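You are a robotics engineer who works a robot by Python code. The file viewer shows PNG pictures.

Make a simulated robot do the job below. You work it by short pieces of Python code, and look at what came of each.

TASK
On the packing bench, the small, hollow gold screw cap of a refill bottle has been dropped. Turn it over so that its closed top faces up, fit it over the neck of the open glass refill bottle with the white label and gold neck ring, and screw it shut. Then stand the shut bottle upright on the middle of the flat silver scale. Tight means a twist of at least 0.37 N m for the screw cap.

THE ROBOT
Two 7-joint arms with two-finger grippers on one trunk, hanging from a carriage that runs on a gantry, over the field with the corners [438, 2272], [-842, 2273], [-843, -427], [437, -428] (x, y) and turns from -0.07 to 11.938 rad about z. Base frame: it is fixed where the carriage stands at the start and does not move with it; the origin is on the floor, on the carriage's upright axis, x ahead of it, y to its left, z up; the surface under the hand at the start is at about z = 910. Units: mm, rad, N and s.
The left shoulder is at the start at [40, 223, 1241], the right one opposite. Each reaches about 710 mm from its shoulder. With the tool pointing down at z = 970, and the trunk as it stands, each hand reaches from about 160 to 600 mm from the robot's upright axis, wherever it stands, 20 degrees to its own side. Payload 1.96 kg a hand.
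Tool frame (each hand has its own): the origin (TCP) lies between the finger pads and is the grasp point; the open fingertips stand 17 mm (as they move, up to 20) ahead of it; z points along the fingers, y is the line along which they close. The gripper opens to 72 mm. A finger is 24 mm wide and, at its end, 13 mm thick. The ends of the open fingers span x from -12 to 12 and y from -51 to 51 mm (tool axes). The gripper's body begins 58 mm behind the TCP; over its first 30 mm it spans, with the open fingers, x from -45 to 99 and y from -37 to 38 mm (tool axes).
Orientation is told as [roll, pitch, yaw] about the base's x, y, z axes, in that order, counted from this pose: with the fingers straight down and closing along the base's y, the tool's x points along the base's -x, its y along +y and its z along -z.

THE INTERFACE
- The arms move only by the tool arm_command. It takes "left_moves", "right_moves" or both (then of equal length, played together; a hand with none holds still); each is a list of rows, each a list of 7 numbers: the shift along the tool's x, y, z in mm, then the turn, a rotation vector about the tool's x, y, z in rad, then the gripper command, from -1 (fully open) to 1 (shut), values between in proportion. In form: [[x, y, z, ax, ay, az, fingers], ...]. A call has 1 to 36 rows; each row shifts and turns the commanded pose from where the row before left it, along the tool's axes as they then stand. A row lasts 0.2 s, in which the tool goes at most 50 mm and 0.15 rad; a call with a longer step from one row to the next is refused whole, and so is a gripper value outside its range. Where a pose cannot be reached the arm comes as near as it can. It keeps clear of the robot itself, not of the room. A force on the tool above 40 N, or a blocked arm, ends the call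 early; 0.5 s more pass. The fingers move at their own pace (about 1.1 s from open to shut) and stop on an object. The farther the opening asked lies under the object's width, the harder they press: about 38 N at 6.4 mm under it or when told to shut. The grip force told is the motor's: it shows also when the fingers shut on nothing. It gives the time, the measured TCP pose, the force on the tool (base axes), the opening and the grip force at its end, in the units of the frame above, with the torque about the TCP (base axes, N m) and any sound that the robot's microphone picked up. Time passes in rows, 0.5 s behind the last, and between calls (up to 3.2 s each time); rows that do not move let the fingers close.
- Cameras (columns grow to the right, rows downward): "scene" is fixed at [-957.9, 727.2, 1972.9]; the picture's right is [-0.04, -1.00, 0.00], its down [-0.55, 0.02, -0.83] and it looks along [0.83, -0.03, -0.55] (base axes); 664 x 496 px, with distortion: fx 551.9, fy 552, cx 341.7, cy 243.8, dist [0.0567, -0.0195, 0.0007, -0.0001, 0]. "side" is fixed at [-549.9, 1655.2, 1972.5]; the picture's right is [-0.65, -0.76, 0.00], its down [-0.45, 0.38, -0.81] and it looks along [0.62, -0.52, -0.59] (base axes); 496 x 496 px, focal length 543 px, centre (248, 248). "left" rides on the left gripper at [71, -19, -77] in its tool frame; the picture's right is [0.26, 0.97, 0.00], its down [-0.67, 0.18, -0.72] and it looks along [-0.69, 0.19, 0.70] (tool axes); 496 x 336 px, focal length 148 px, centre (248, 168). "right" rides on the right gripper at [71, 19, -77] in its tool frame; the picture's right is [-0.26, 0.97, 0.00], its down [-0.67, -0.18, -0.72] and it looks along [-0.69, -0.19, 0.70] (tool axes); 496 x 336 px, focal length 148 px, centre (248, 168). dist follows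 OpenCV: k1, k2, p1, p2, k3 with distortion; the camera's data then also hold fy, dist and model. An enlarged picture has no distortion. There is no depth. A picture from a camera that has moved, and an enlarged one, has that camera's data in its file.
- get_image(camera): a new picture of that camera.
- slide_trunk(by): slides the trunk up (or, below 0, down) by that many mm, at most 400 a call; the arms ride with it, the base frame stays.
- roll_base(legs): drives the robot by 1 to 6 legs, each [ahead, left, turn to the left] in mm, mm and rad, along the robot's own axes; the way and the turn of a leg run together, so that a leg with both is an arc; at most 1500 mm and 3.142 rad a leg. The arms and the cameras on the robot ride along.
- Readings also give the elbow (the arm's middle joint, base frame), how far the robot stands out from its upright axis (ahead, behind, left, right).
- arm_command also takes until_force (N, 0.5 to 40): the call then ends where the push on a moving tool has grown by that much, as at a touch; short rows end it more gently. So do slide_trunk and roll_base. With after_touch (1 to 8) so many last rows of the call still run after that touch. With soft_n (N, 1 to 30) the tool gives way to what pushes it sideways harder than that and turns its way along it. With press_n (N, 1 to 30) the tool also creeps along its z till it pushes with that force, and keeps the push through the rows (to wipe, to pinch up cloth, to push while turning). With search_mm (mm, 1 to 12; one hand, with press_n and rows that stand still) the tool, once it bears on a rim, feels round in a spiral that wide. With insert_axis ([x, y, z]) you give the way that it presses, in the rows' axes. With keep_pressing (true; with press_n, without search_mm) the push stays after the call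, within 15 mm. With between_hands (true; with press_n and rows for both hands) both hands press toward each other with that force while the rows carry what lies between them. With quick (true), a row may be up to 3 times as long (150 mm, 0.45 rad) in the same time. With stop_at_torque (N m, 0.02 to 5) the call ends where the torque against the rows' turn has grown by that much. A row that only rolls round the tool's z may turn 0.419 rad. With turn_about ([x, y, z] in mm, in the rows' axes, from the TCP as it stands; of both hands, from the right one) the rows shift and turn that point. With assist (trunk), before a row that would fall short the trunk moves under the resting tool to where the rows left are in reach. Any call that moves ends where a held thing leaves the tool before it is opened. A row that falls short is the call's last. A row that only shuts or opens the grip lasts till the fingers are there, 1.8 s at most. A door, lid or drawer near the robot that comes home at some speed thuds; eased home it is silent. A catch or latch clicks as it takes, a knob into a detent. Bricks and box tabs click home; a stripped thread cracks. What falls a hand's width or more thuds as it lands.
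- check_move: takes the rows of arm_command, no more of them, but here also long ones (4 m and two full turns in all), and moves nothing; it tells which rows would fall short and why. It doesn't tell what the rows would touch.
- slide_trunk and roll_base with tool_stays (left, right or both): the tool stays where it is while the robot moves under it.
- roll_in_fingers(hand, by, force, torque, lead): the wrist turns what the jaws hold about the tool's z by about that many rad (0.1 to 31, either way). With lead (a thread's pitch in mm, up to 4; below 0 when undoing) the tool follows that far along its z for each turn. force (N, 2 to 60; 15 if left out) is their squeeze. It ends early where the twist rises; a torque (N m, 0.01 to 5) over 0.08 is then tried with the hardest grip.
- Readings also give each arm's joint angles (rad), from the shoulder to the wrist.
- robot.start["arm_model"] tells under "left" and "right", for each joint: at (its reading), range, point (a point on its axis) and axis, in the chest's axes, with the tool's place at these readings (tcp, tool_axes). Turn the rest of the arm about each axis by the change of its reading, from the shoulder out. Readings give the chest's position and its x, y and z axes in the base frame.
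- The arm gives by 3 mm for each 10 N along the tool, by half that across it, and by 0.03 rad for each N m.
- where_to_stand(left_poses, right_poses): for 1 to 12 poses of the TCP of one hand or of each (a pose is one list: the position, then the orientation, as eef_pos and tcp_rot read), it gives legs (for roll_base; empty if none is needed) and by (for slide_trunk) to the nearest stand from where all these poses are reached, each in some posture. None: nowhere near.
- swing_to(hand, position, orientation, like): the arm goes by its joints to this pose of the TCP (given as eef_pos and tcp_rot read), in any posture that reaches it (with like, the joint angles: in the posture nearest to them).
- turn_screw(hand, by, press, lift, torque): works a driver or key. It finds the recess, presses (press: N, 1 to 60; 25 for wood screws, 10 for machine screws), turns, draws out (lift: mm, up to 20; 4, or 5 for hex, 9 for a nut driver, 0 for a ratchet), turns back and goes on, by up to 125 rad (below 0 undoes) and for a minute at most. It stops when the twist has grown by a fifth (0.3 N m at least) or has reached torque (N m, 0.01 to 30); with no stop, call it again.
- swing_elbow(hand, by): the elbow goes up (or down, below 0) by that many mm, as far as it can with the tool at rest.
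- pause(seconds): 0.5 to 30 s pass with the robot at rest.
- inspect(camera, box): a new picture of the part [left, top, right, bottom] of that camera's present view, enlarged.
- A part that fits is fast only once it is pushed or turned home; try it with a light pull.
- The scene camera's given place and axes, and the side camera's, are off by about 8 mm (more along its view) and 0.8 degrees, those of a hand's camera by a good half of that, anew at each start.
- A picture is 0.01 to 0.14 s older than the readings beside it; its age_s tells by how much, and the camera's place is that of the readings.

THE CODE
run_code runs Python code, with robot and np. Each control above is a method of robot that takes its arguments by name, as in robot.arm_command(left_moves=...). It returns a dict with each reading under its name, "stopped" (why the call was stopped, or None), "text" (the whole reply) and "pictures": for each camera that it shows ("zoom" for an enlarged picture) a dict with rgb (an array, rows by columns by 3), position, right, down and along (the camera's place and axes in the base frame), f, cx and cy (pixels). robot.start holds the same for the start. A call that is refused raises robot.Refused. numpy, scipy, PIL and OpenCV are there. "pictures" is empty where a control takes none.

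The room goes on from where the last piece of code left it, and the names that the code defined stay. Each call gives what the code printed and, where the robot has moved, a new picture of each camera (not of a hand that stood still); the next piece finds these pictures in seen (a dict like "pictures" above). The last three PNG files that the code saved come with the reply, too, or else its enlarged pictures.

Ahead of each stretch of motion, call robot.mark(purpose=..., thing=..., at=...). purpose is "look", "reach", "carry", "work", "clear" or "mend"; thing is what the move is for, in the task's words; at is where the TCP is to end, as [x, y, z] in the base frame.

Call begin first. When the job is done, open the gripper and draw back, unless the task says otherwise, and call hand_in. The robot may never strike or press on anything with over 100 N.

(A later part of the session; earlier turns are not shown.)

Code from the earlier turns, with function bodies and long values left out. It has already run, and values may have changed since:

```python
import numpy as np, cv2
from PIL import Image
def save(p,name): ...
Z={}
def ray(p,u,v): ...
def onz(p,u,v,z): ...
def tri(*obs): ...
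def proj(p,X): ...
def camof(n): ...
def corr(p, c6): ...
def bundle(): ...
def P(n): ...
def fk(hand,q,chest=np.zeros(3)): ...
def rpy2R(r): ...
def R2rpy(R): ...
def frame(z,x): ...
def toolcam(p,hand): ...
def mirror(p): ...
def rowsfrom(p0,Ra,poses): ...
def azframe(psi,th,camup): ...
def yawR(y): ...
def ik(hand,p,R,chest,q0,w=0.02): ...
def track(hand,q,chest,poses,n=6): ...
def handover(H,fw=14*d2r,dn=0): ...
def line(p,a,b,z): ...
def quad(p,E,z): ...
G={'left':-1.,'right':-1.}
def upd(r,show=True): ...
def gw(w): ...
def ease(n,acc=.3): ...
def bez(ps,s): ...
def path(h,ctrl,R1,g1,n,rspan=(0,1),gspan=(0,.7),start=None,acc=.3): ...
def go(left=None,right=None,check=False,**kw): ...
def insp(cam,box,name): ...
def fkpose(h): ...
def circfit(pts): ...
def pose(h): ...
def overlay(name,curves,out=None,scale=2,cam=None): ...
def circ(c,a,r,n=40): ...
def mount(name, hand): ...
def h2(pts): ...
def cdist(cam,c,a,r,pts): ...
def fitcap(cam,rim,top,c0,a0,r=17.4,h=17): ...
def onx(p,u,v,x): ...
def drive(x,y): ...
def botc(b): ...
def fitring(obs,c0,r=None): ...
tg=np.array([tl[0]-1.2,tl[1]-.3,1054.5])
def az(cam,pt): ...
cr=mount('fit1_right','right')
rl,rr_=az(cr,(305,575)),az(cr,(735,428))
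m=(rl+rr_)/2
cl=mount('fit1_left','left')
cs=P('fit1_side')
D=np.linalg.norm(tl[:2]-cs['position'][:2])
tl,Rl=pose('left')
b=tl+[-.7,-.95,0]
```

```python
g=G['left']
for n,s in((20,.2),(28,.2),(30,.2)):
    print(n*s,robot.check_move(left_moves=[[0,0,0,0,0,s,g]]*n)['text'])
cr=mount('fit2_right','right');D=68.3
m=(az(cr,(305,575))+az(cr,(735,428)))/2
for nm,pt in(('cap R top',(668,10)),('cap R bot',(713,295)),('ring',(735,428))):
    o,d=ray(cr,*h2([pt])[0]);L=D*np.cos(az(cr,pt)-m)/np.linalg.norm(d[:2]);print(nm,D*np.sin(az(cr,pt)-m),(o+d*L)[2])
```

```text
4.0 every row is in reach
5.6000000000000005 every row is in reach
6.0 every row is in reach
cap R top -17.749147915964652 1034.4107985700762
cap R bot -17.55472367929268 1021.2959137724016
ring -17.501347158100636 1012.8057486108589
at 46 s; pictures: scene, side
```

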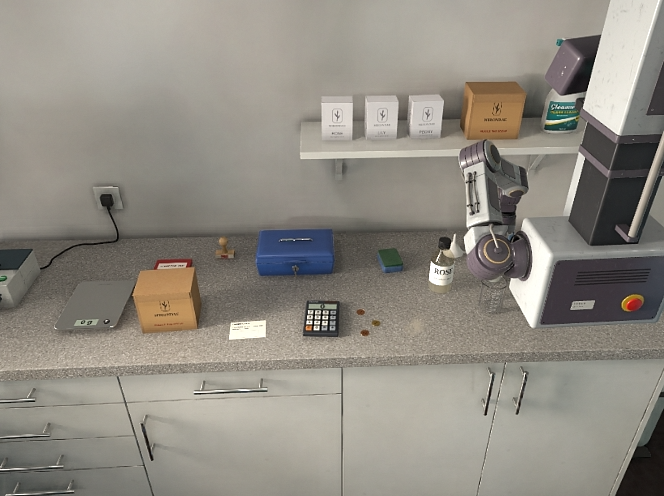

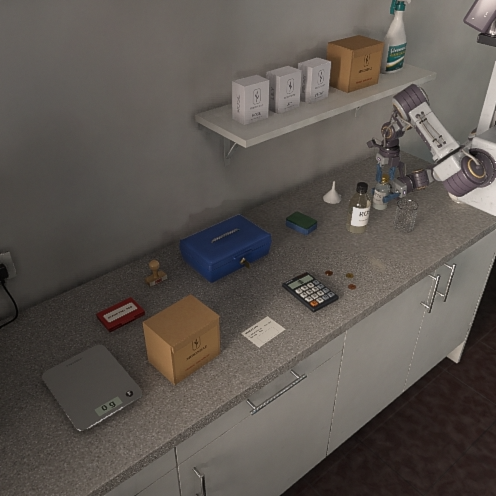

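```python
tl,Rl=pose('left')
robot.mark(purpose='work',thing='gold screw cap',at=[float(tl[0]),float(tl[1]),1039.])
def short(r):
    print({k:r[k] for k in r if k in('stopped','left_eef_pos','left_tcp_rot','left_wrist_force','left_torque','right_torque','right_wrist_force','left_grip_width','left_joint angles','right_eef_pos','right_grip_width','left_elbow')})
r=upd(robot.arm_command(left_moves=[[0,0,0,0,0,.05,g]]+[[0,0,0,0,0,.16,g]]*19,press_n=5,stop_at_torque=.2))
insp('right',[130,0,310,122],'fit3_right');overlay('fit3_right',[])
insp('left',[200,100,300,180],'fit3_left')
insp('side',[360,152,410,202],'fit3_side')
```

```text
clock: 51.0
left_eef_pos: [447.6, 174.0, 1039.6]
left_tcp_rot: [-0.002, -0.001, -0.292]
left_wrist_force: [3.8, -1.3, 4.1]
left_torque: [-0.09, -0.07, 0.04]
left_grip_width: 34.5
left_finger_force: 36.7
left_joint angles: [2.442, -0.318, 0.305, 1.726, -0.045, -0.658, 0.136]
left_elbow: [267.9, 243.6, 1413.1]
right_eef_pos: [444.9, 174.7, 964.4]
right_tcp_rot: [0.047, 1.43, -1.767]
right_wrist_force: [-3.9, -0.6, 1.0]
right_torque: [-0.08, -0.2, -0.01]
right_grip_width: 52.0
right_finger_force: 36.4
right_joint angles: [1.052, 0.511, 1.26, 1.593, -0.321, -0.18, 1.063]
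right_elbow: [312.9, -213.1, 1116.3]
left joints allow a turn about the tool's z of: [0.175, -3.491]
trunk travel left (down, up): [-725.0, 115.0]
robot x, y, heading: [57.2, 101.2, 0.033]
stands out: [439.0, 94.0, 287.0, 397.0]
chest position: [57.1, 103.7, 1241.1]
chest axes: [[0.9994, 0.0355, 0.0003], [-0.0355, 0.9994, -0.0002], [-0.0003, 0.0002, 1.0]]
at 51 s; pictures: scene, right, left, side, fit3_right.png, fit3_left.png, fit3_side.png
```

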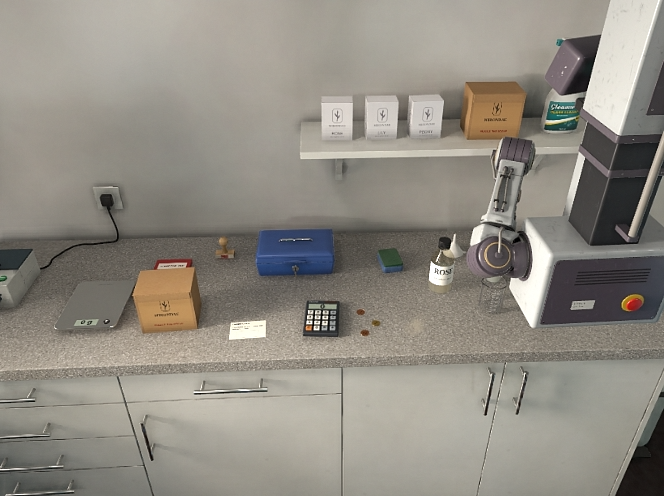

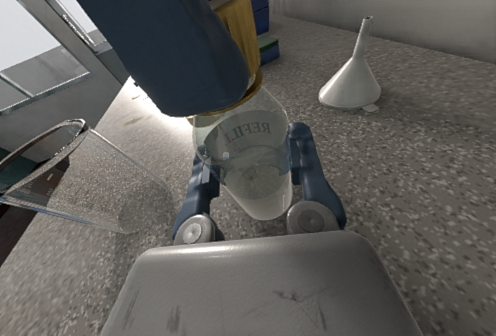

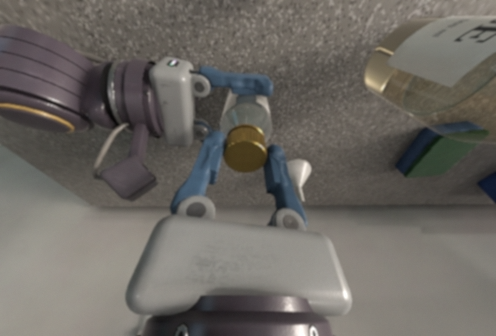

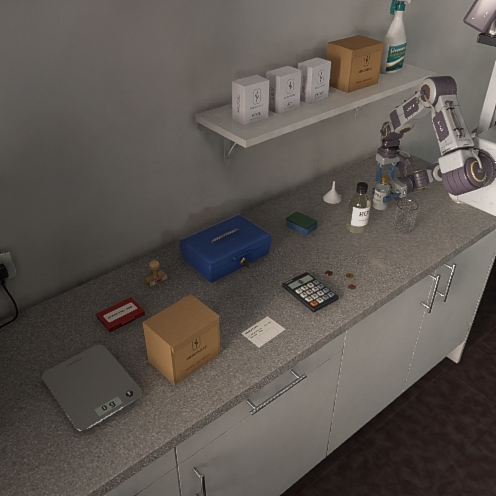

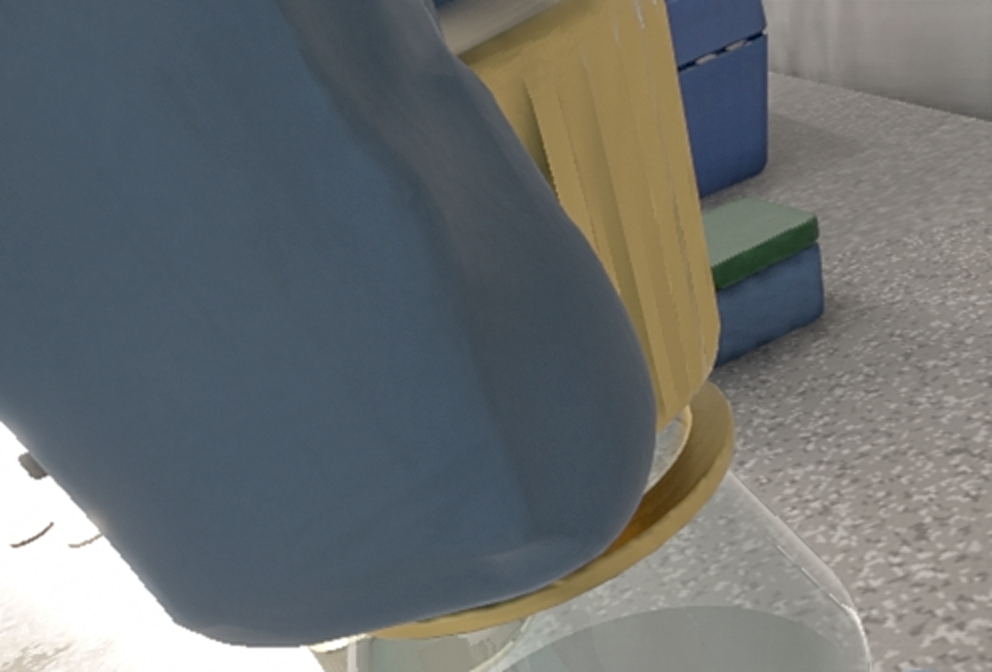

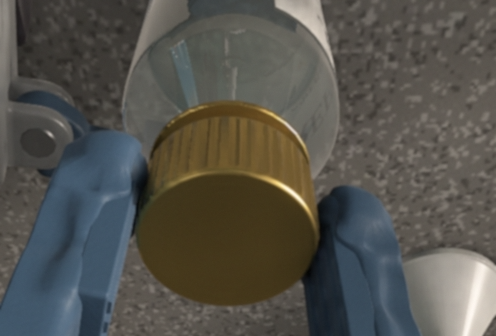

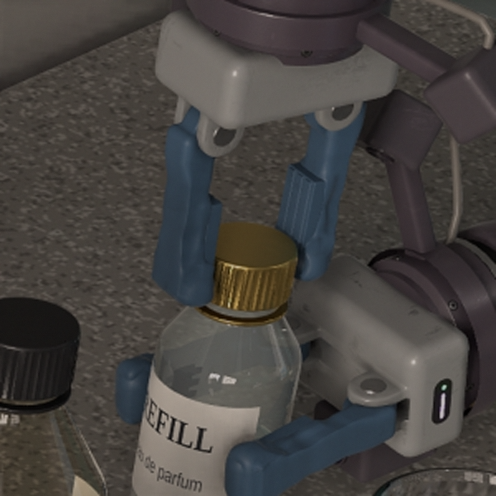

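```python
for n,s in((10,.1),(30,.1),(34,.1)):
    print(n*s,robot.check_move(left_moves=[[0,0,0,0,0,s,g]]*n)['text'])
def zedge(name,pts):
    cr=mount(name,'right');D=68.3;m=(az(cr,(305,575))+az(cr,(735,428)))/2
    for pt in pts:
        o,d=ray(cr,*h2([pt])[0]);L=D*np.cos(az(cr,pt)-m)/np.linalg.norm(d[:2]);print(pt,D*np.sin(az(cr,pt)-m),(o+d*L)[2])
zedge('fit3_right',[(720,335),(735,428)])
insp('side',[335,70,496,231],'arms_side');overlay('arms_side',[])
```

```text
1.0 every row is in reach
3.0 every row is in reach
3.4000000000000004 left hand would fall short: row 33, 34 (row 33: the arm would meet the robot's body; short by 1.0 mm and 0.105 rad; another posture of the arm reaches the last pose; with assist the robot looks for a place from which the rows are in reach)
(720, 335) -17.535330028351055 1018.3296282683856
(735, 428) -17.517546377828687 1012.204142703274
at 51 s; pictures: scene, side, arms_side.png
```

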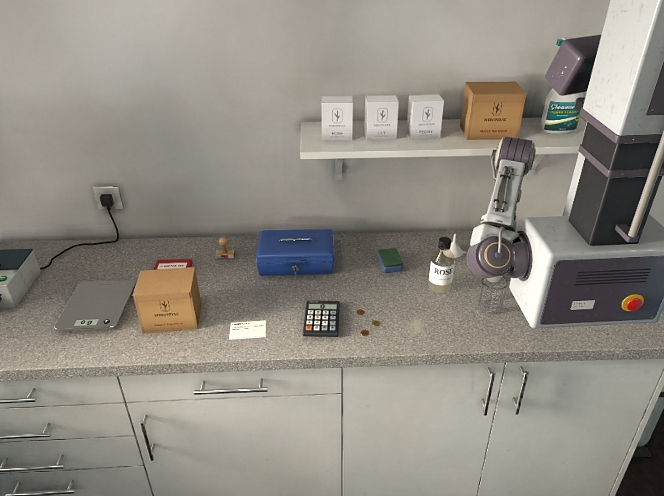

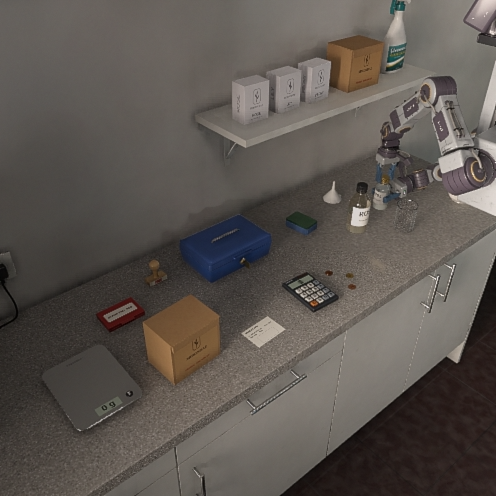

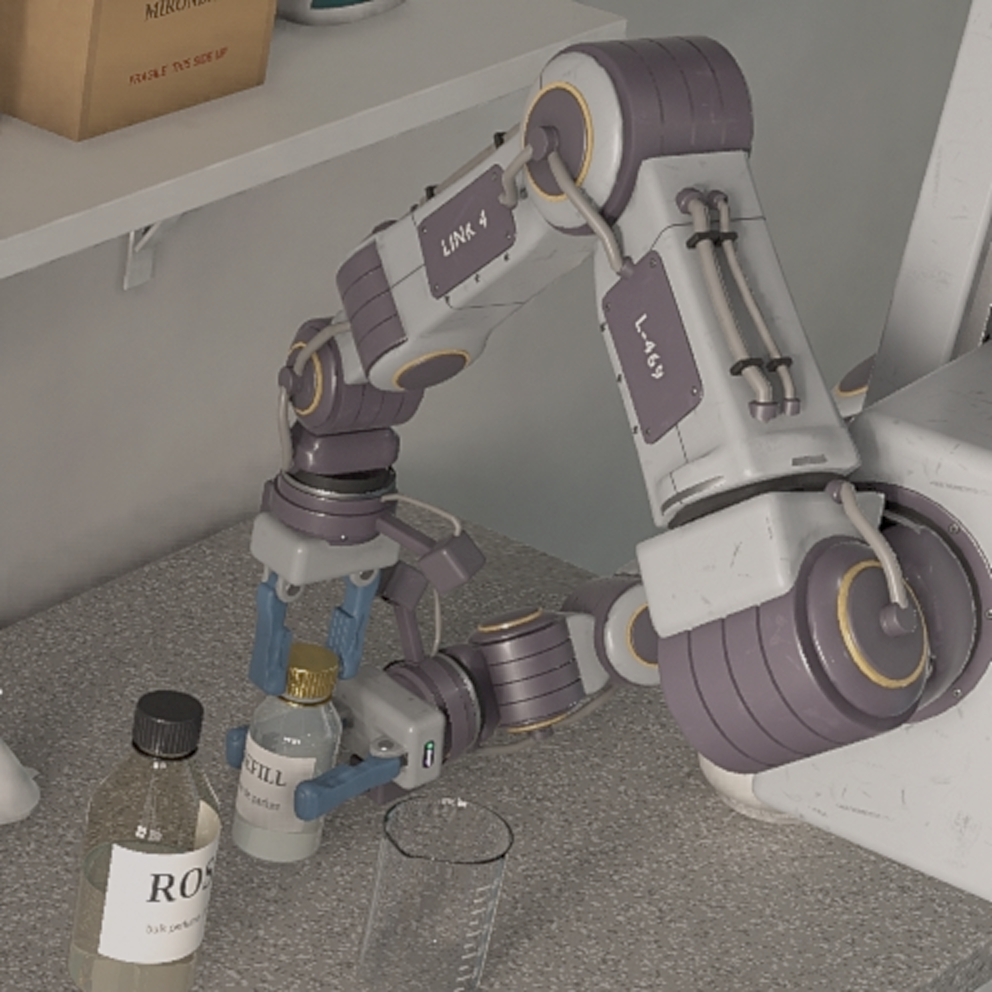

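```python
r=upd(robot.arm_command(left_moves=[[0,0,0,0,0,.1,g]]*29,press_n=5,stop_at_torque=.25))
insp('right',[130,0,310,122],'fit4_right');overlay('fit4_right',[])
insp('left',[200,100,300,180],'fit4_left')
insp('side',[360,152,410,202],'fit4_side')
```

```text
clock: 54.5
left_eef_pos: [445.4, 173.4, 1039.2]
left_tcp_rot: [0.0, -0.001, -1.62]
left_wrist_force: [0.8, 2.4, 0.2]
left_torque: [0.08, -0.05, -0.31]
left_grip_width: 34.5
left_finger_force: 37.5
left_joint angles: [2.454, -0.365, 0.251, 1.73, -0.138, -0.648, -1.147]
left_elbow: [266.2, 231.1, 1412.5]
right_eef_pos: [444.9, 174.8, 964.3]
right_tcp_rot: [0.002, 1.428, -1.808]
right_wrist_force: [0.1, -2.7, -1.2]
right_torque: [0.12, 0.01, 0.31]
right_grip_width: 52.1
right_finger_force: 35.2
right_joint angles: [1.052, 0.511, 1.262, 1.588, -0.319, -0.187, 1.07]
right_elbow: [312.7, -215.1, 1117.6]
left joints allow a turn about the tool's z of: [0.0, -4.712]
trunk travel left (down, up): [-725.0, 115.0]
robot x, y, heading: [57.2, 101.2, 0.033]
stands out: [438.0, 94.0, 288.0, 396.0]
chest position: [57.0, 102.6, 1240.7]
chest axes: [[0.9994, 0.0355, 0.0], [-0.0355, 0.9994, 0.0], [0.0, 0.0, 1.0]]
stopped in row 15 (left hand): the torque grew by the amount asked; the commanded pose is now the measured one
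at 55 s; pictures: scene, left, side, fit4_right.png, fit4_left.png, fit4_side.png
```

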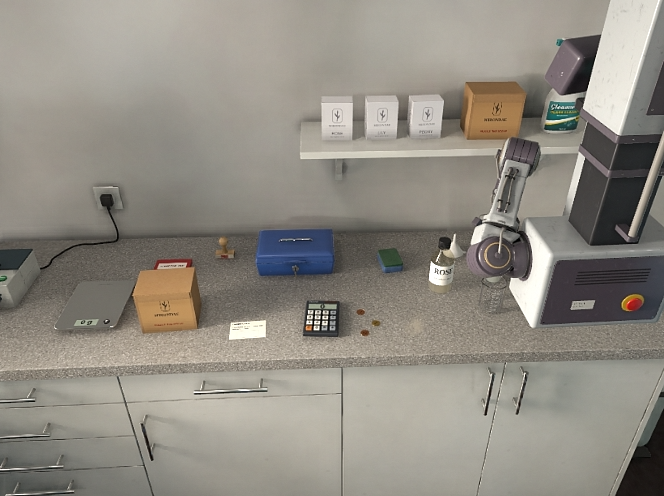

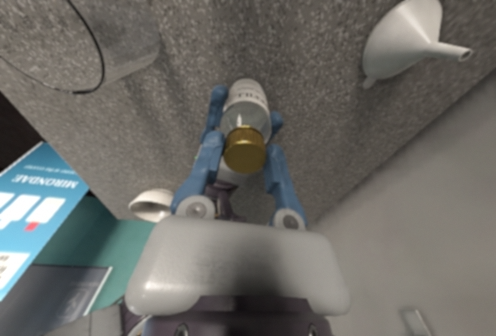

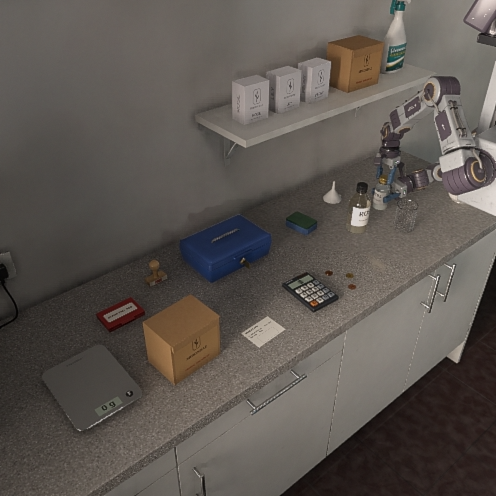

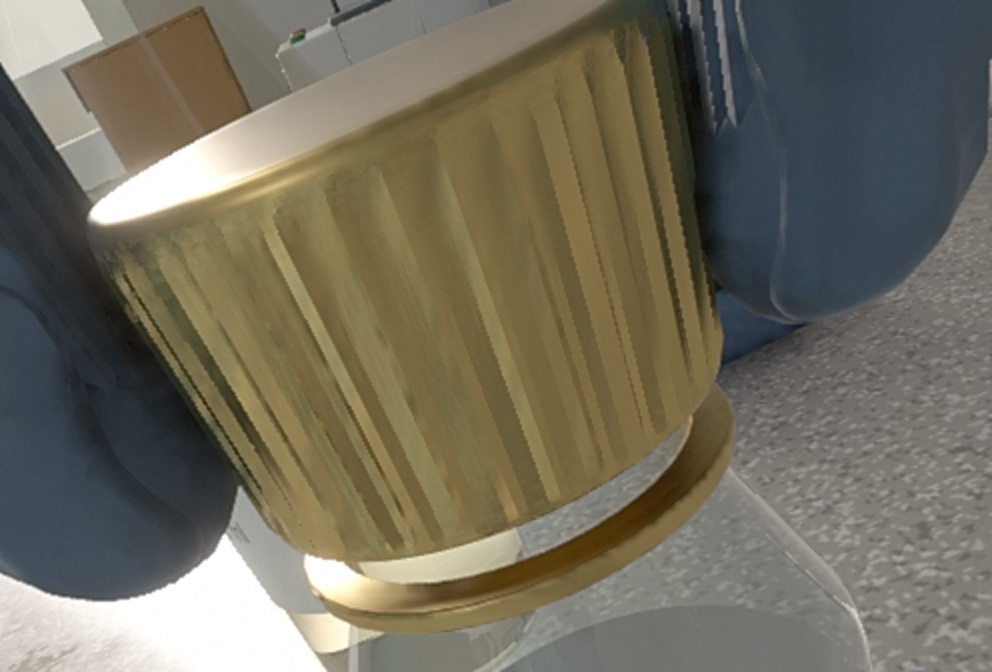

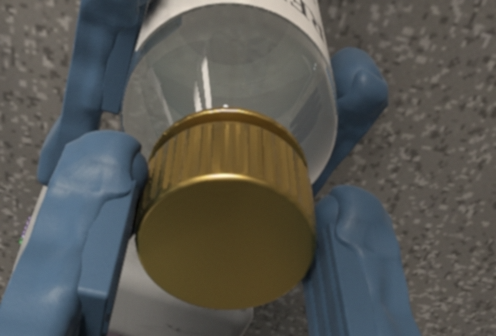

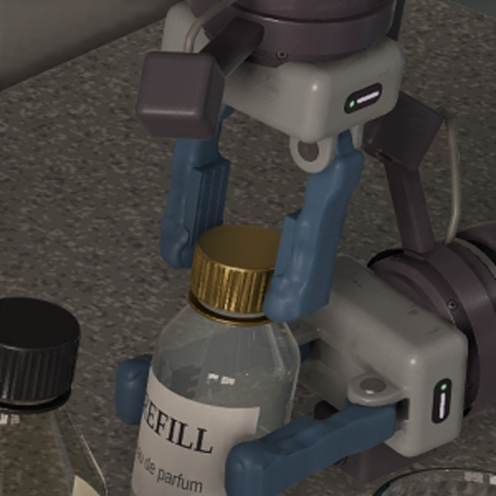

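```python
r=upd(robot.arm_command(left_moves=[[0,0,.15,0,0,.02,g]]*5,stop_at_torque=1.0),False);short(r);print([l for l in r['text'].split('\n') if 'sound' in l or 'heard' in l or 'crack' in l])
insp('right',[130,0,310,122],'fit5_right');insp('left',[200,70,300,180],'fit5_left')
```

```text
{'stopped': None, 'left_eef_pos': [445.6, 173.0, 1039.2], 'left_tcp_rot': [0.004, -0.001, -1.704], 'left_wrist_force': [0.4, 1.0, -1.0], 'left_torque': [-0.01, 0.02, 0.25], 'left_grip_width': 34.5, 'left_joint angles': [2.429, -0.288, 0.344, 1.731, 0.023, -0.648, -1.307], 'left_elbow': [274.0, 249.6, 1412.8], 'right_eef_pos': [445.2, 175.1, 964.3], 'right_wrist_force': [0.1, -0.7, -0.3], 'right_torque': [0.06, 0.02, -0.24], 'right_grip_width': 52.1}
[]
at 56 s; pictures: scene, left, side, fit5_right.png, fit5_left.png
```

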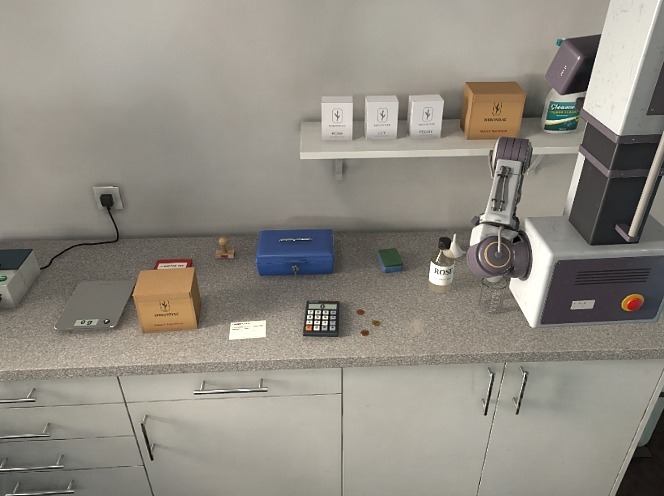

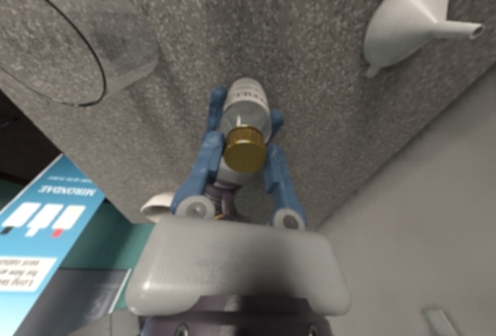

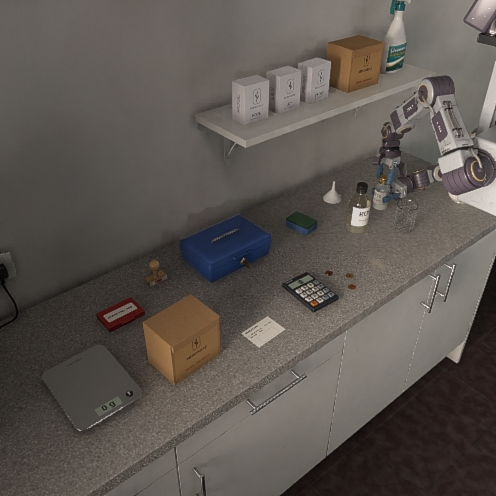

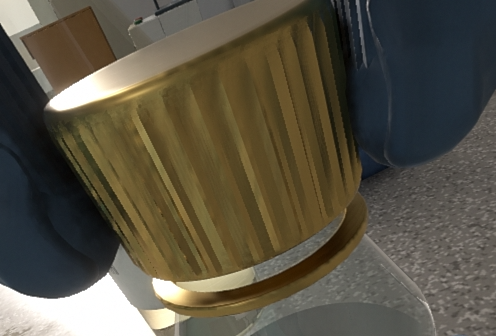

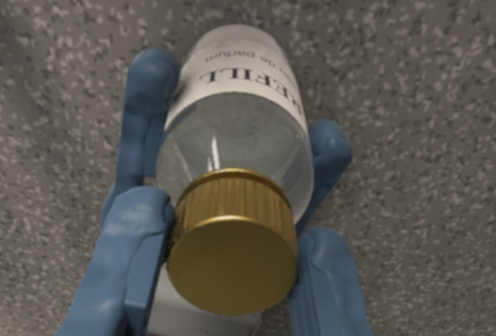

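```python
r=upd(robot.arm_command(left_moves=[[0,0,.15,0,0,.02,g]]*4),False);short(r);print([l for l in r['text'].split('\n') if ':' not in l or 'sound' in l or 'heard' in l or 'crack' in l])
insp('right',[130,0,310,122],'fit6_right');insp('left',[200,70,300,180],'fit6_left');insp('right',[110,0,370,230],'bot12_right')
```

```text
{'stopped': None, 'left_eef_pos': [445.3, 173.2, 1038.8], 'left_tcp_rot': [0.0, 0.0, -1.782], 'left_wrist_force': [-0.4, -1.9, 4.0], 'left_torque': [0.0, 0.02, 0.28], 'left_grip_width': 33.8, 'left_joint angles': [2.403, -0.23, 0.419, 1.726, 0.15, -0.649, -1.449], 'left_elbow': [277.3, 266.1, 1409.6], 'right_eef_pos': [445.2, 174.2, 963.9], 'right_wrist_force': [-0.5, 0.4, -0.2], 'right_torque': [0.0, 0.07, -0.26], 'right_grip_width': 52.1}
[]
at 57 s; pictures: scene, left, side, fit6_right.png, fit6_left.png, bot12_right.png
```

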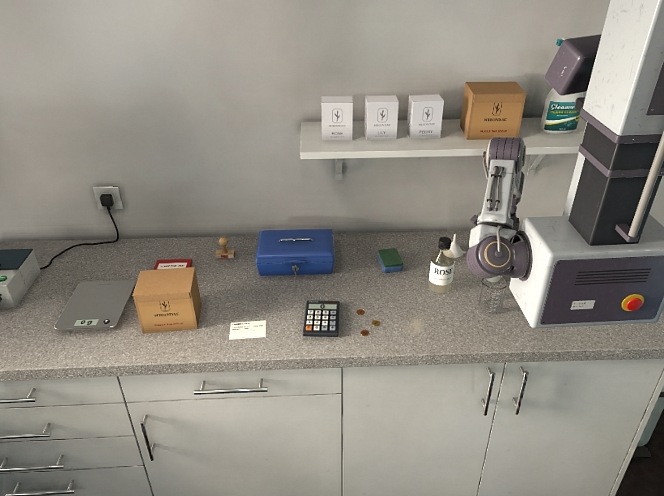

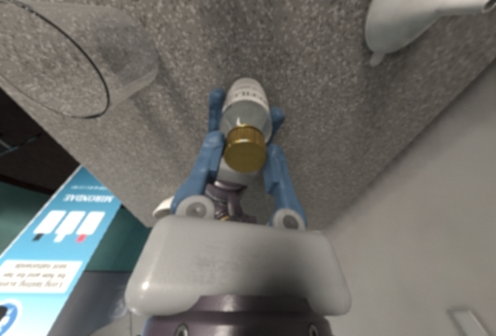

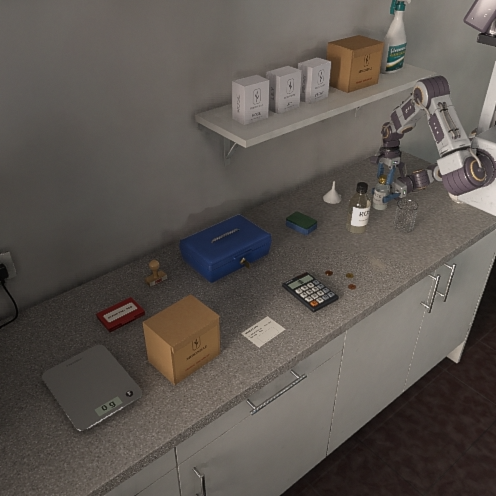

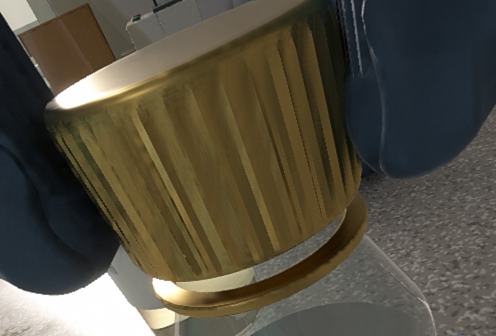

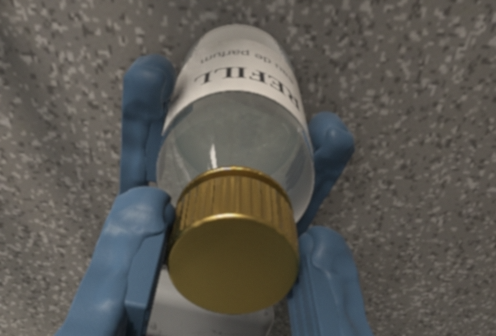

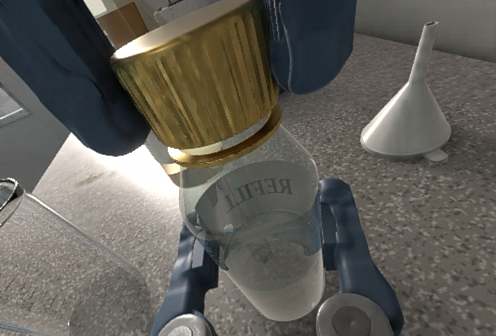

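```python
cr=mount('fit6_right','right')
rimp=h2([(265,535),(300,552),(380,561),(450,548),(520,524),(600,483),(670,432),(712,382)]);topp=h2([(90,212),(120,185),(200,137),(300,89),(400,47),(490,8)])
tl,Rl=pose('left')
c,a,e=fitcap(cr,rimp,topp,tl+[0,0,-12],np.array([0,0,-1.]));print(c,a,e,tl)
def unwrap(name):
    th=np.linspace(-2.6,-.55,820);zs=np.linspace(5,-6,80);im=Z[name]['rgb'].astype(np.float32)
    X=np.stack([c[0]+17.4*np.cos(th)[None]+0*zs[:,None],c[1]+17.4*np.sin(th)[None]+0*zs[:,None],c[2]+zs[:,None]+0*th[None]],-1)-cr['position']
    z=X@cr['along'];u=cr['cx']+cr['f']*(X@cr['right'])/z;v=cr['cy']+cr['f']*(X@cr['down'])/z
    return cv2.remap(im,u.astype(np.float32),v.astype(np.float32),cv2.INTER_CUBIC)
U=[unwrap(n) for n in('fit4_right','fit5_right','fit6_right')]
Image.fromarray(np.clip(np.vstack(U)*1.5,0,255).astype(np.uint8)).save('unwrap.png')
def shift(A,B):
    a=np.gradient(A.mean((0,2)));b=np.gradient(B.mean((0,2)));s=[(np.corrcoef(a[80:-80],np.roll(b,-k)[80:-80])[0,1],k*2.05/820) for k in range(-70,71)];return max(s)
print(shift(U[0],U[1]),shift(U[1],U[2]))
insp('right',[70,0,350,150],'fing6_right');overlay('fing6_right',[])
insp('left',[185,110,305,220],'fing6_left');overlay('fing6_left',[])
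print(r['text'])
```

```text
[ 445.701  175.407 1027.396] [-0.004  0.005 -1.   ] 0.9463495586307986 [ 445.476  173.258 1039.232]
(np.float64(0.9285683129577322), -0.0024999999999999996) (np.float64(0.9748963263465776), 0.0)
clock: 57.2
left_eef_pos: [445.3, 173.2, 1038.8]
left_tcp_rot: [0.0, 0.0, -1.782]
left_wrist_force: [-0.4, -1.9, 4.0]
left_torque: [0.0, 0.02, 0.28]
left_grip_width: 33.8
left_finger_force: 34.9
left_joint angles: [2.403, -0.23, 0.419, 1.726, 0.15, -0.649, -1.449]
left_elbow: [277.3, 266.1, 1409.6]
right_eef_pos: [445.2, 174.2, 963.9]
right_tcp_rot: [0.001, 1.425, -1.828]
right_wrist_force: [-0.5, 0.4, -0.2]
right_torque: [0.0, 0.07, -0.26]
right_grip_width: 52.1
right_finger_force: 35.0
right_joint angles: [1.049, 0.511, 1.264, 1.599, -0.323, -0.159, 1.068]
right_elbow: [312.8, -217.2, 1114.3]
left joints allow a turn about the tool's z of: [0.873, -5.061]
trunk travel left (down, up): [-725.0, 115.0]
robot x, y, heading: [57.2, 101.2, 0.033]
stands out: [437.0, 94.0, 284.0, 396.0]
chest position: [57.2, 103.3, 1242.9]
chest axes: [[0.9994, 0.0355, 0.0], [-0.0355, 0.9994, -0.0001], [0.0, 0.0001, 1.0]]
at 57 s; pictures: unwrap.png, fing6_right.png, fing6_left.png
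```

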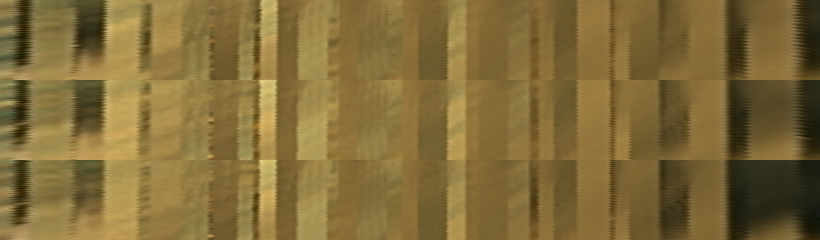

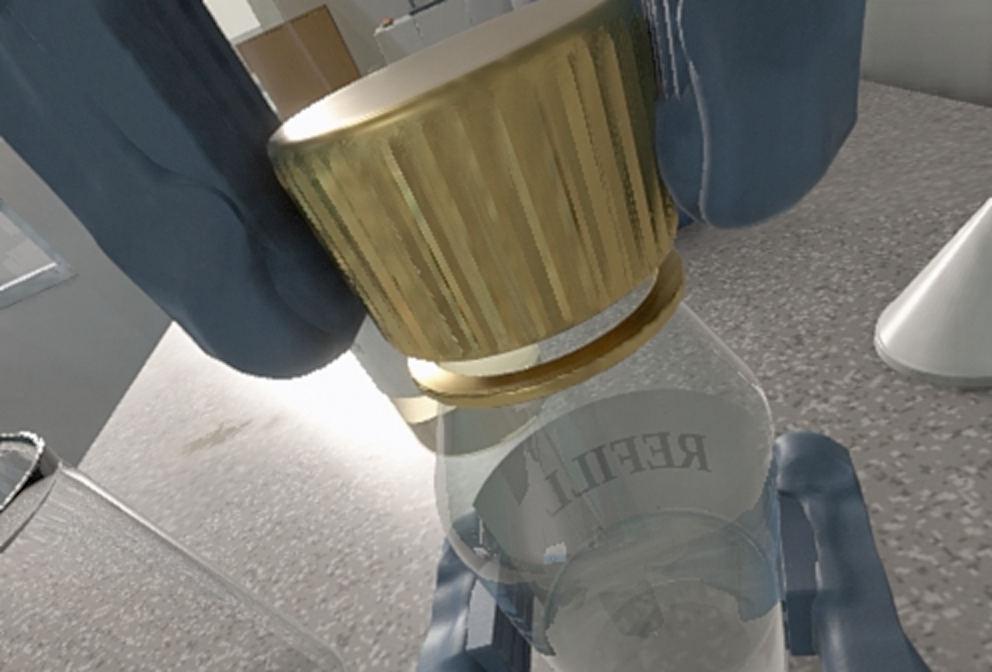

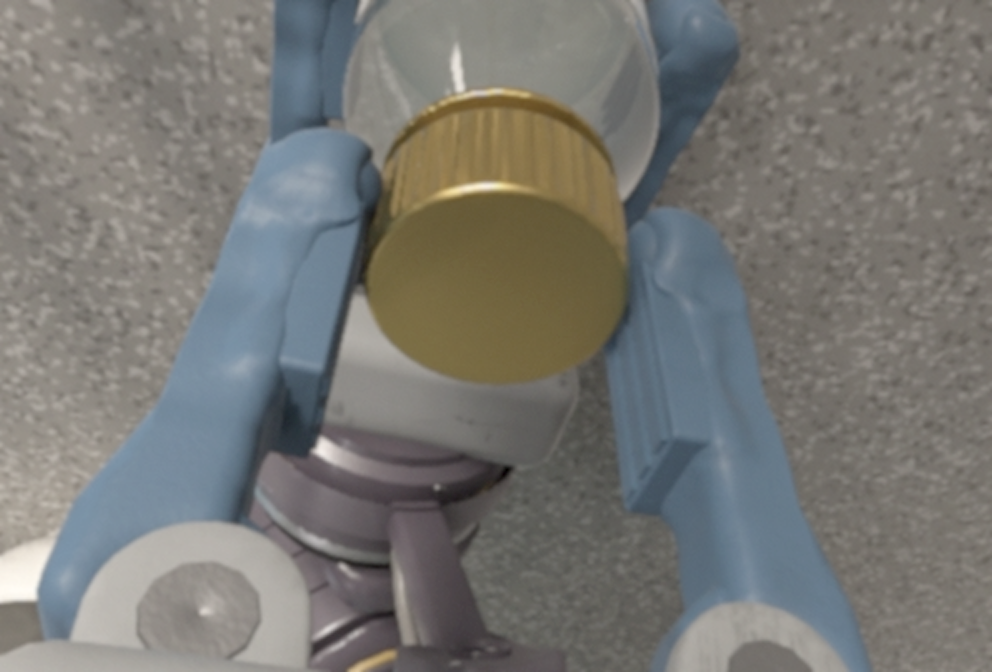

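```python
G['left']=g=1.
r=upd(robot.arm_command(left_moves=[[0,0,0,0,0,.005,g]]+[[0,0,0,0,0,.02,g]]*6,stop_at_torque=.42),False);short(r);print(r['left_finger_force'],[l for l in r['text'].split('\n') if ':' not in l or 'sound' in l or 'heard' in l or 'crack' in l])
insp('right',[130,0,310,122],'fit7_right');insp('right',[110,0,370,230],'bot13_right')
U.append(unwrap('fit7_right'));print(shift(U[-2],U[-1]))
Image.fromarray(np.clip(np.vstack(U)*1.5,0,255).astype(np.uint8)).save('unwrap.png')
```

```text
{'stopped': None, 'left_eef_pos': [445.0, 173.0, 1038.7], 'left_tcp_rot': [-0.003, -0.003, -1.906], 'left_wrist_force': [0.3, -1.5, -0.2], 'left_torque': [-0.01, -0.02, 0.43], 'left_grip_width': 33.5, 'left_joint angles': [2.41, -0.244, 0.398, 1.726, 0.112, -0.653, -1.555], 'left_elbow': [277.8, 258.8, 1410.2], 'right_eef_pos': [445.3, 174.4, 963.9], 'right_wrist_force': [-0.5, 1.0, 0.1], 'right_torque': [-0.04, 0.07, -0.43], 'right_grip_width': 52.1}
35.0 []
(np.float64(0.7883098270209064), -0.0775)
at 59 s; pictures: scene, left, side, fit7_right.png, bot13_right.png, unwrap.png
```

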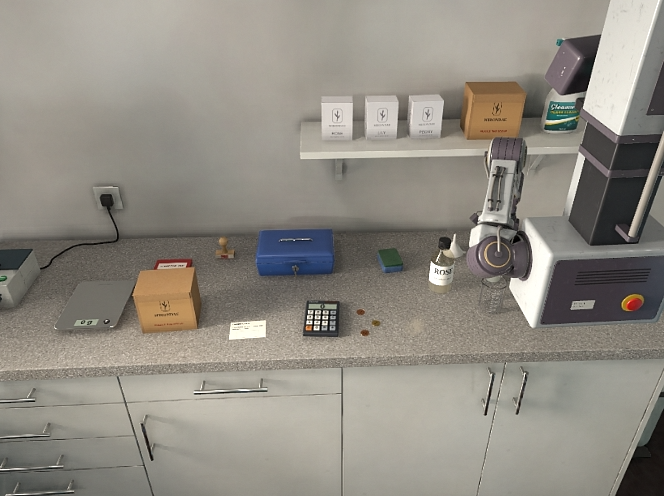

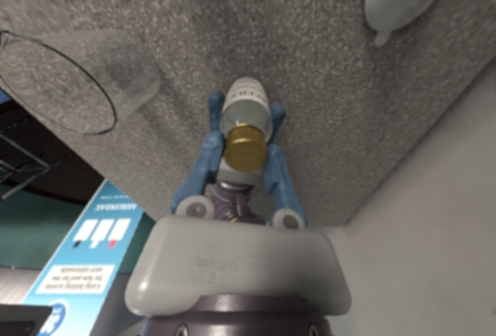

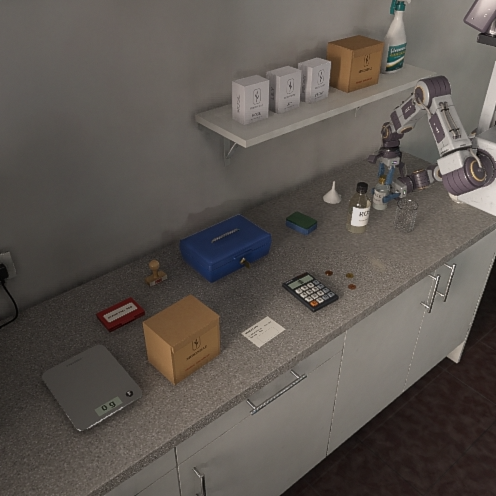

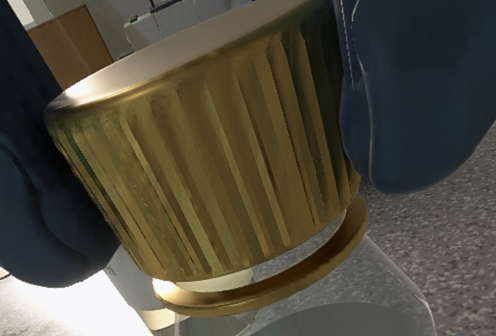

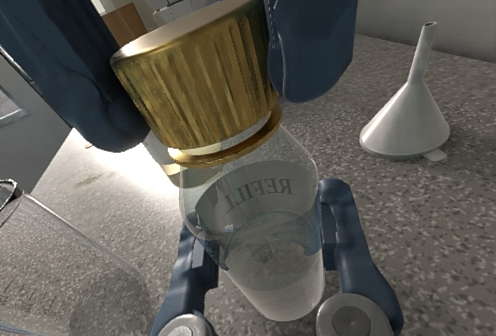

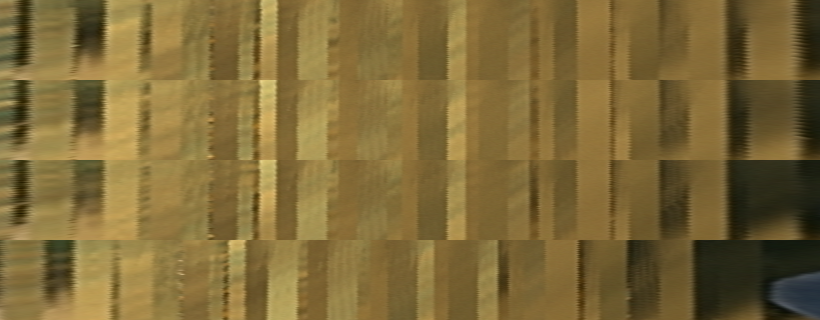

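```python
r=upd(robot.arm_command(left_moves=[[0,0,0,0,0,.02,g]]*5),False);short(r);print(r['left_finger_force'],[l for l in r['text'].split('\n') if ':' not in l or 'sound' in l or 'heard' in l or 'crack' in l])
insp('right',[130,0,310,122],'fit8_right');insp('right',[110,0,370,230],'bot14_right')
U.append(unwrap('fit8_right'));print(shift(U[-2],U[-1]))
Image.fromarray(np.clip(np.vstack(U)*1.5,0,255).astype(np.uint8)).save('unwrap.png')
```

```text
{'stopped': None, 'left_eef_pos': [445.0, 173.4, 1038.6], 'left_tcp_rot': [0.002, -0.007, -2.002], 'left_wrist_force': [-1.8, -1.5, 2.6], 'left_torque': [-0.03, 0.05, 0.54], 'left_grip_width': 34.1, 'left_joint angles': [2.398, -0.222, 0.424, 1.726, 0.159, -0.649, -1.674], 'left_elbow': [280.1, 266.9, 1410.0], 'right_eef_pos': [445.4, 174.6, 963.9], 'right_wrist_force': [1.1, 0.1, 1.5], 'right_torque': [-0.03, 0.07, -0.5], 'right_grip_width': 52.1}
35.2 []
(np.float64(0.7368189836932809), -0.065)
at 60 s; pictures: scene, left, side, fit8_right.png, bot14_right.png, unwrap.png
```

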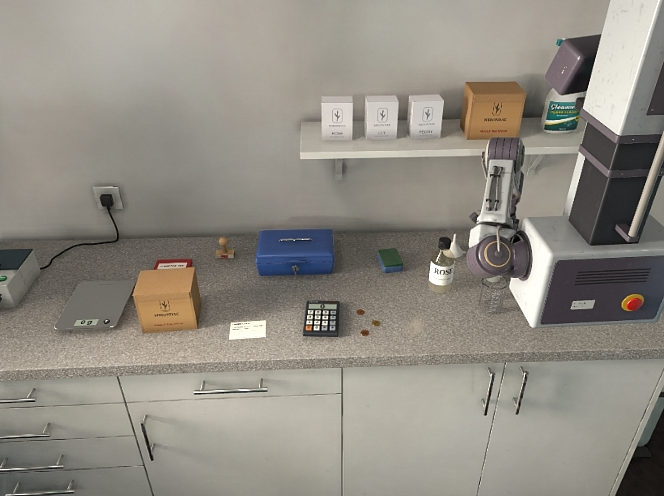

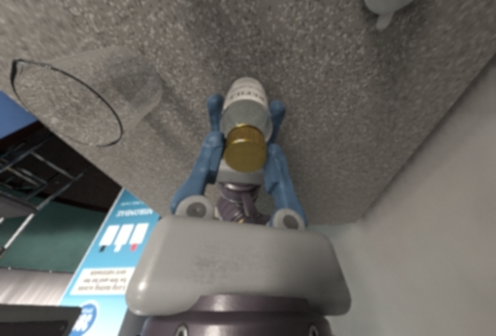

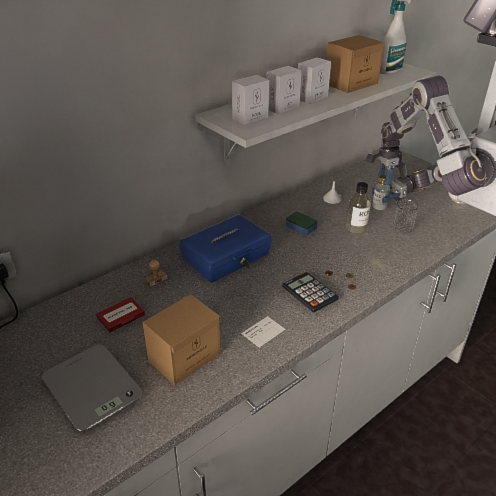

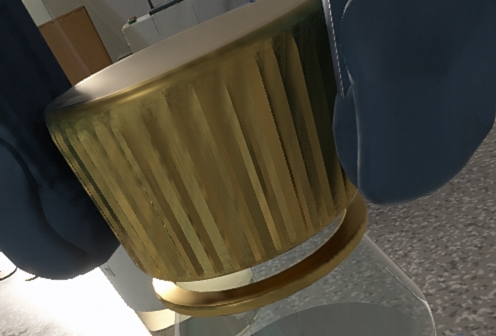

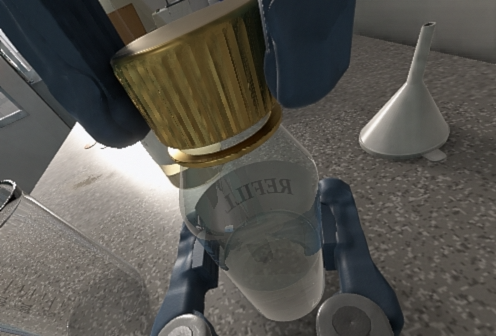

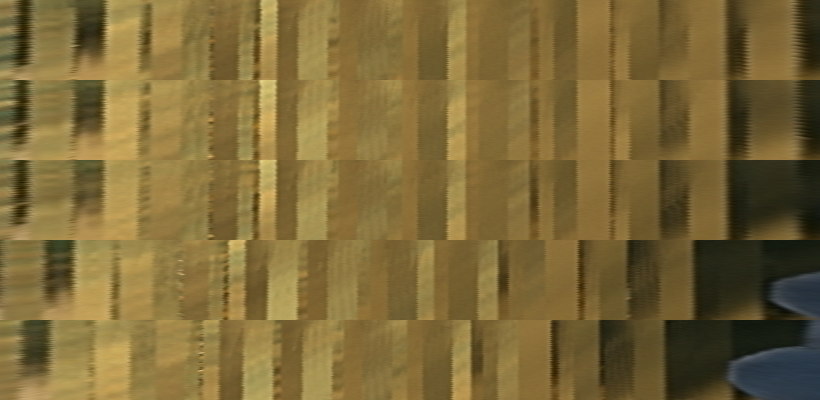

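```python
t,R=pose('right');tl,Rl=pose('left')
tg=t-62*R[:,2]+[0,0,10]
robot.mark(purpose='clear',thing='refill bottle',at=[float(v) for v in tg])
G['right']=-1.
rp=[(t,R,-1.)]+path('right',[t-40*R[:,2],tg],R,-1.,7)
lp=[(tl,Rl,1.)]*4+path('left',[tl+[0,0,14]],Rl,1.,4)
r=go(left=lp,right=rp)
insp('right',[130,0,370,200],'bot15_right');insp('left',[185,70,305,190],'bot15_left');insp('side',[345,145,425,225],'bot15_side')
```

```text
left_moves 8 max step 4.7 0.0
right_moves 8 max step 13.4 0.0
clock: 63.2
left_eef_pos: [446.3, 172.9, 1050.7]
left_tcp_rot: [0.003, -0.006, -2.018]
left_wrist_force: [-0.1, 0.0, 0.0]
left_torque: [-0.01, -0.01, 0.01]
left_grip_width: 34.1
left_finger_force: 34.2
left_joint angles: [2.433, -0.215, 0.429, 1.731, 0.152, -0.677, -1.688]
left_elbow: [275.2, 265.1, 1416.9]
right_eef_pos: [429.0, 114.6, 983.7]
right_tcp_rot: [-0.006, 1.423, -1.824]
right_wrist_force: [0.3, 0.2, -0.3]
right_torque: [0.02, 0.04, -0.04]
right_grip_width: 71.5
right_finger_force: 0.0
right_joint angles: [1.114, 0.749, 1.213, 1.808, -0.323, -0.206, 1.047]
right_elbow: [292.5, -269.6, 1142.5]
left joints allow a turn about the tool's z of: [0.873, -5.236]
right joints allow a turn about the tool's z of: [2.094, -4.538]
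trunk travel left (down, up): [-725.0, 115.0]
robot x, y, heading: [57.2, 101.2, 0.033]
stands out: [437.0, 94.0, 283.0, 451.0]
chest position: [56.1, 103.1, 1242.6]
chest axes: [[0.9994, 0.0355, -0.0001], [-0.0355, 0.9994, 0.0], [0.0001, 0.0, 1.0]]
at 63 s; pictures: scene, right, left, side, bot15_right.png, bot15_left.png, bot15_side.png
```

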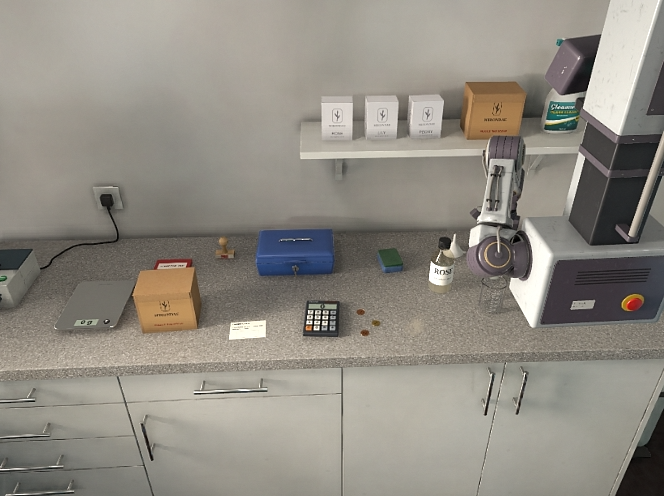

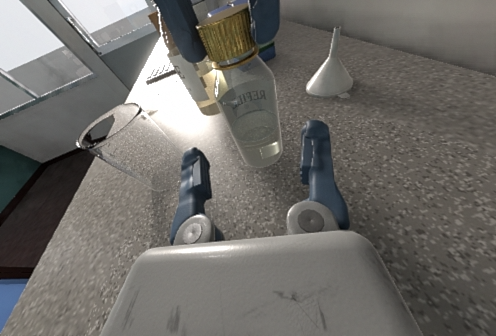

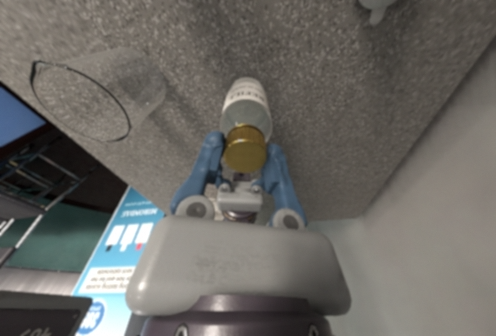

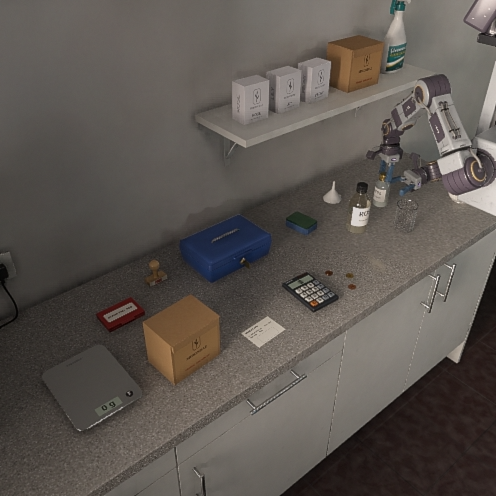

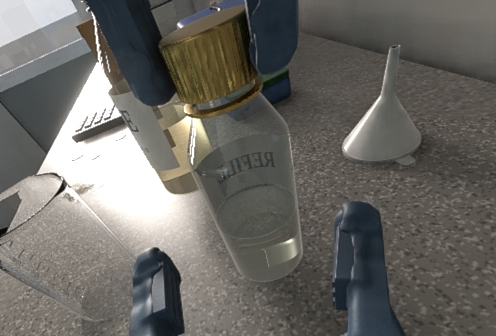

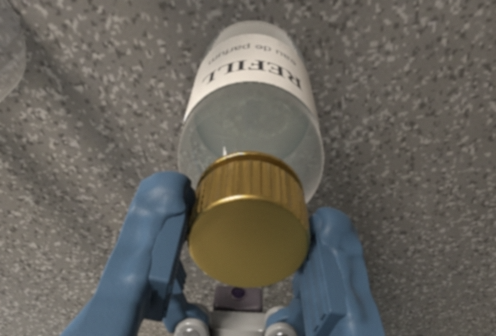

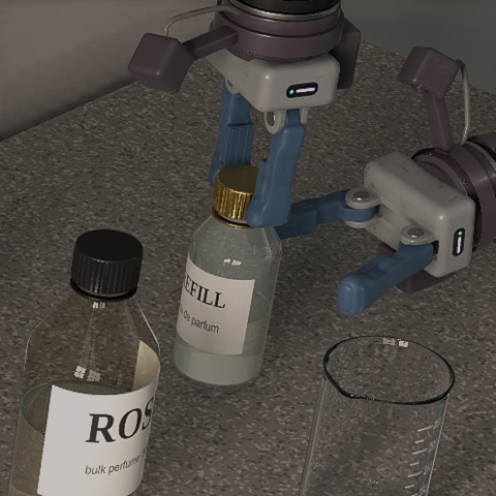

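```python
t,R=pose('right');tl,Rl=pose('left')
robot.mark(purpose='carry',thing='shut refill bottle',at=[358.,1382.,1054.])
n=12
RLc=yawR(-2.01)
r=go(left=path('left',[[405,182,1130],[385,215,1248]],RLc,1.,n,acc=.4),right=path('right',[[418,80,1050],[400,45,1170]],R,-1.,n,acc=.4))
insp('left',[185,70,305,190],'bot16_left');insp('side',[335,70,496,231],'arms2_side')
```

```text
left_moves 12 max step 27.7 0.001
right_moves 12 max step 27.2 0.0
clock: 66.2
left_eef_pos: [386.5, 214.6, 1248.7]
left_tcp_rot: [0.002, 0.002, -2.015]
left_wrist_force: [0.1, -0.1, -2.1]
left_torque: [-0.03, 0.02, 0.03]
left_grip_width: 34.1
left_finger_force: 34.9
left_joint angles: [2.962, 0.096, 0.623, 1.84, 0.48, -1.166, -1.89]
left_elbow: [158.4, 338.8, 1493.6]
right_eef_pos: [399.6, 45.4, 1169.4]
right_tcp_rot: [-0.004, 1.423, -1.822]
right_wrist_force: [-0.2, 1.1, -0.5]
right_torque: [0.0, 0.01, 0.02]
right_grip_width: 71.5
right_finger_force: 0.1
right_joint angles: [1.564, 1.26, 1.391, 2.346, 0.044, -0.185, 1.408]
right_elbow: [222.0, -352.8, 1238.7]
left joints allow a turn about the tool's z of: [1.047, -5.236]
right joints allow a turn about the tool's z of: [1.571, -4.363]
trunk travel left (down, up): [-725.0, 115.0]
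robot x, y, heading: [57.2, 101.2, 0.033]
stands out: [395.0, 94.0, 294.0, 525.0]
chest position: [56.1, 103.1, 1242.7]
chest axes: [[0.9994, 0.0355, -0.0001], [-0.0355, 0.9994, -0.0001], [0.0001, 0.0001, 1.0]]
at 66 s; pictures: scene, right, left, side, bot16_left.png, arms2_side.png
```

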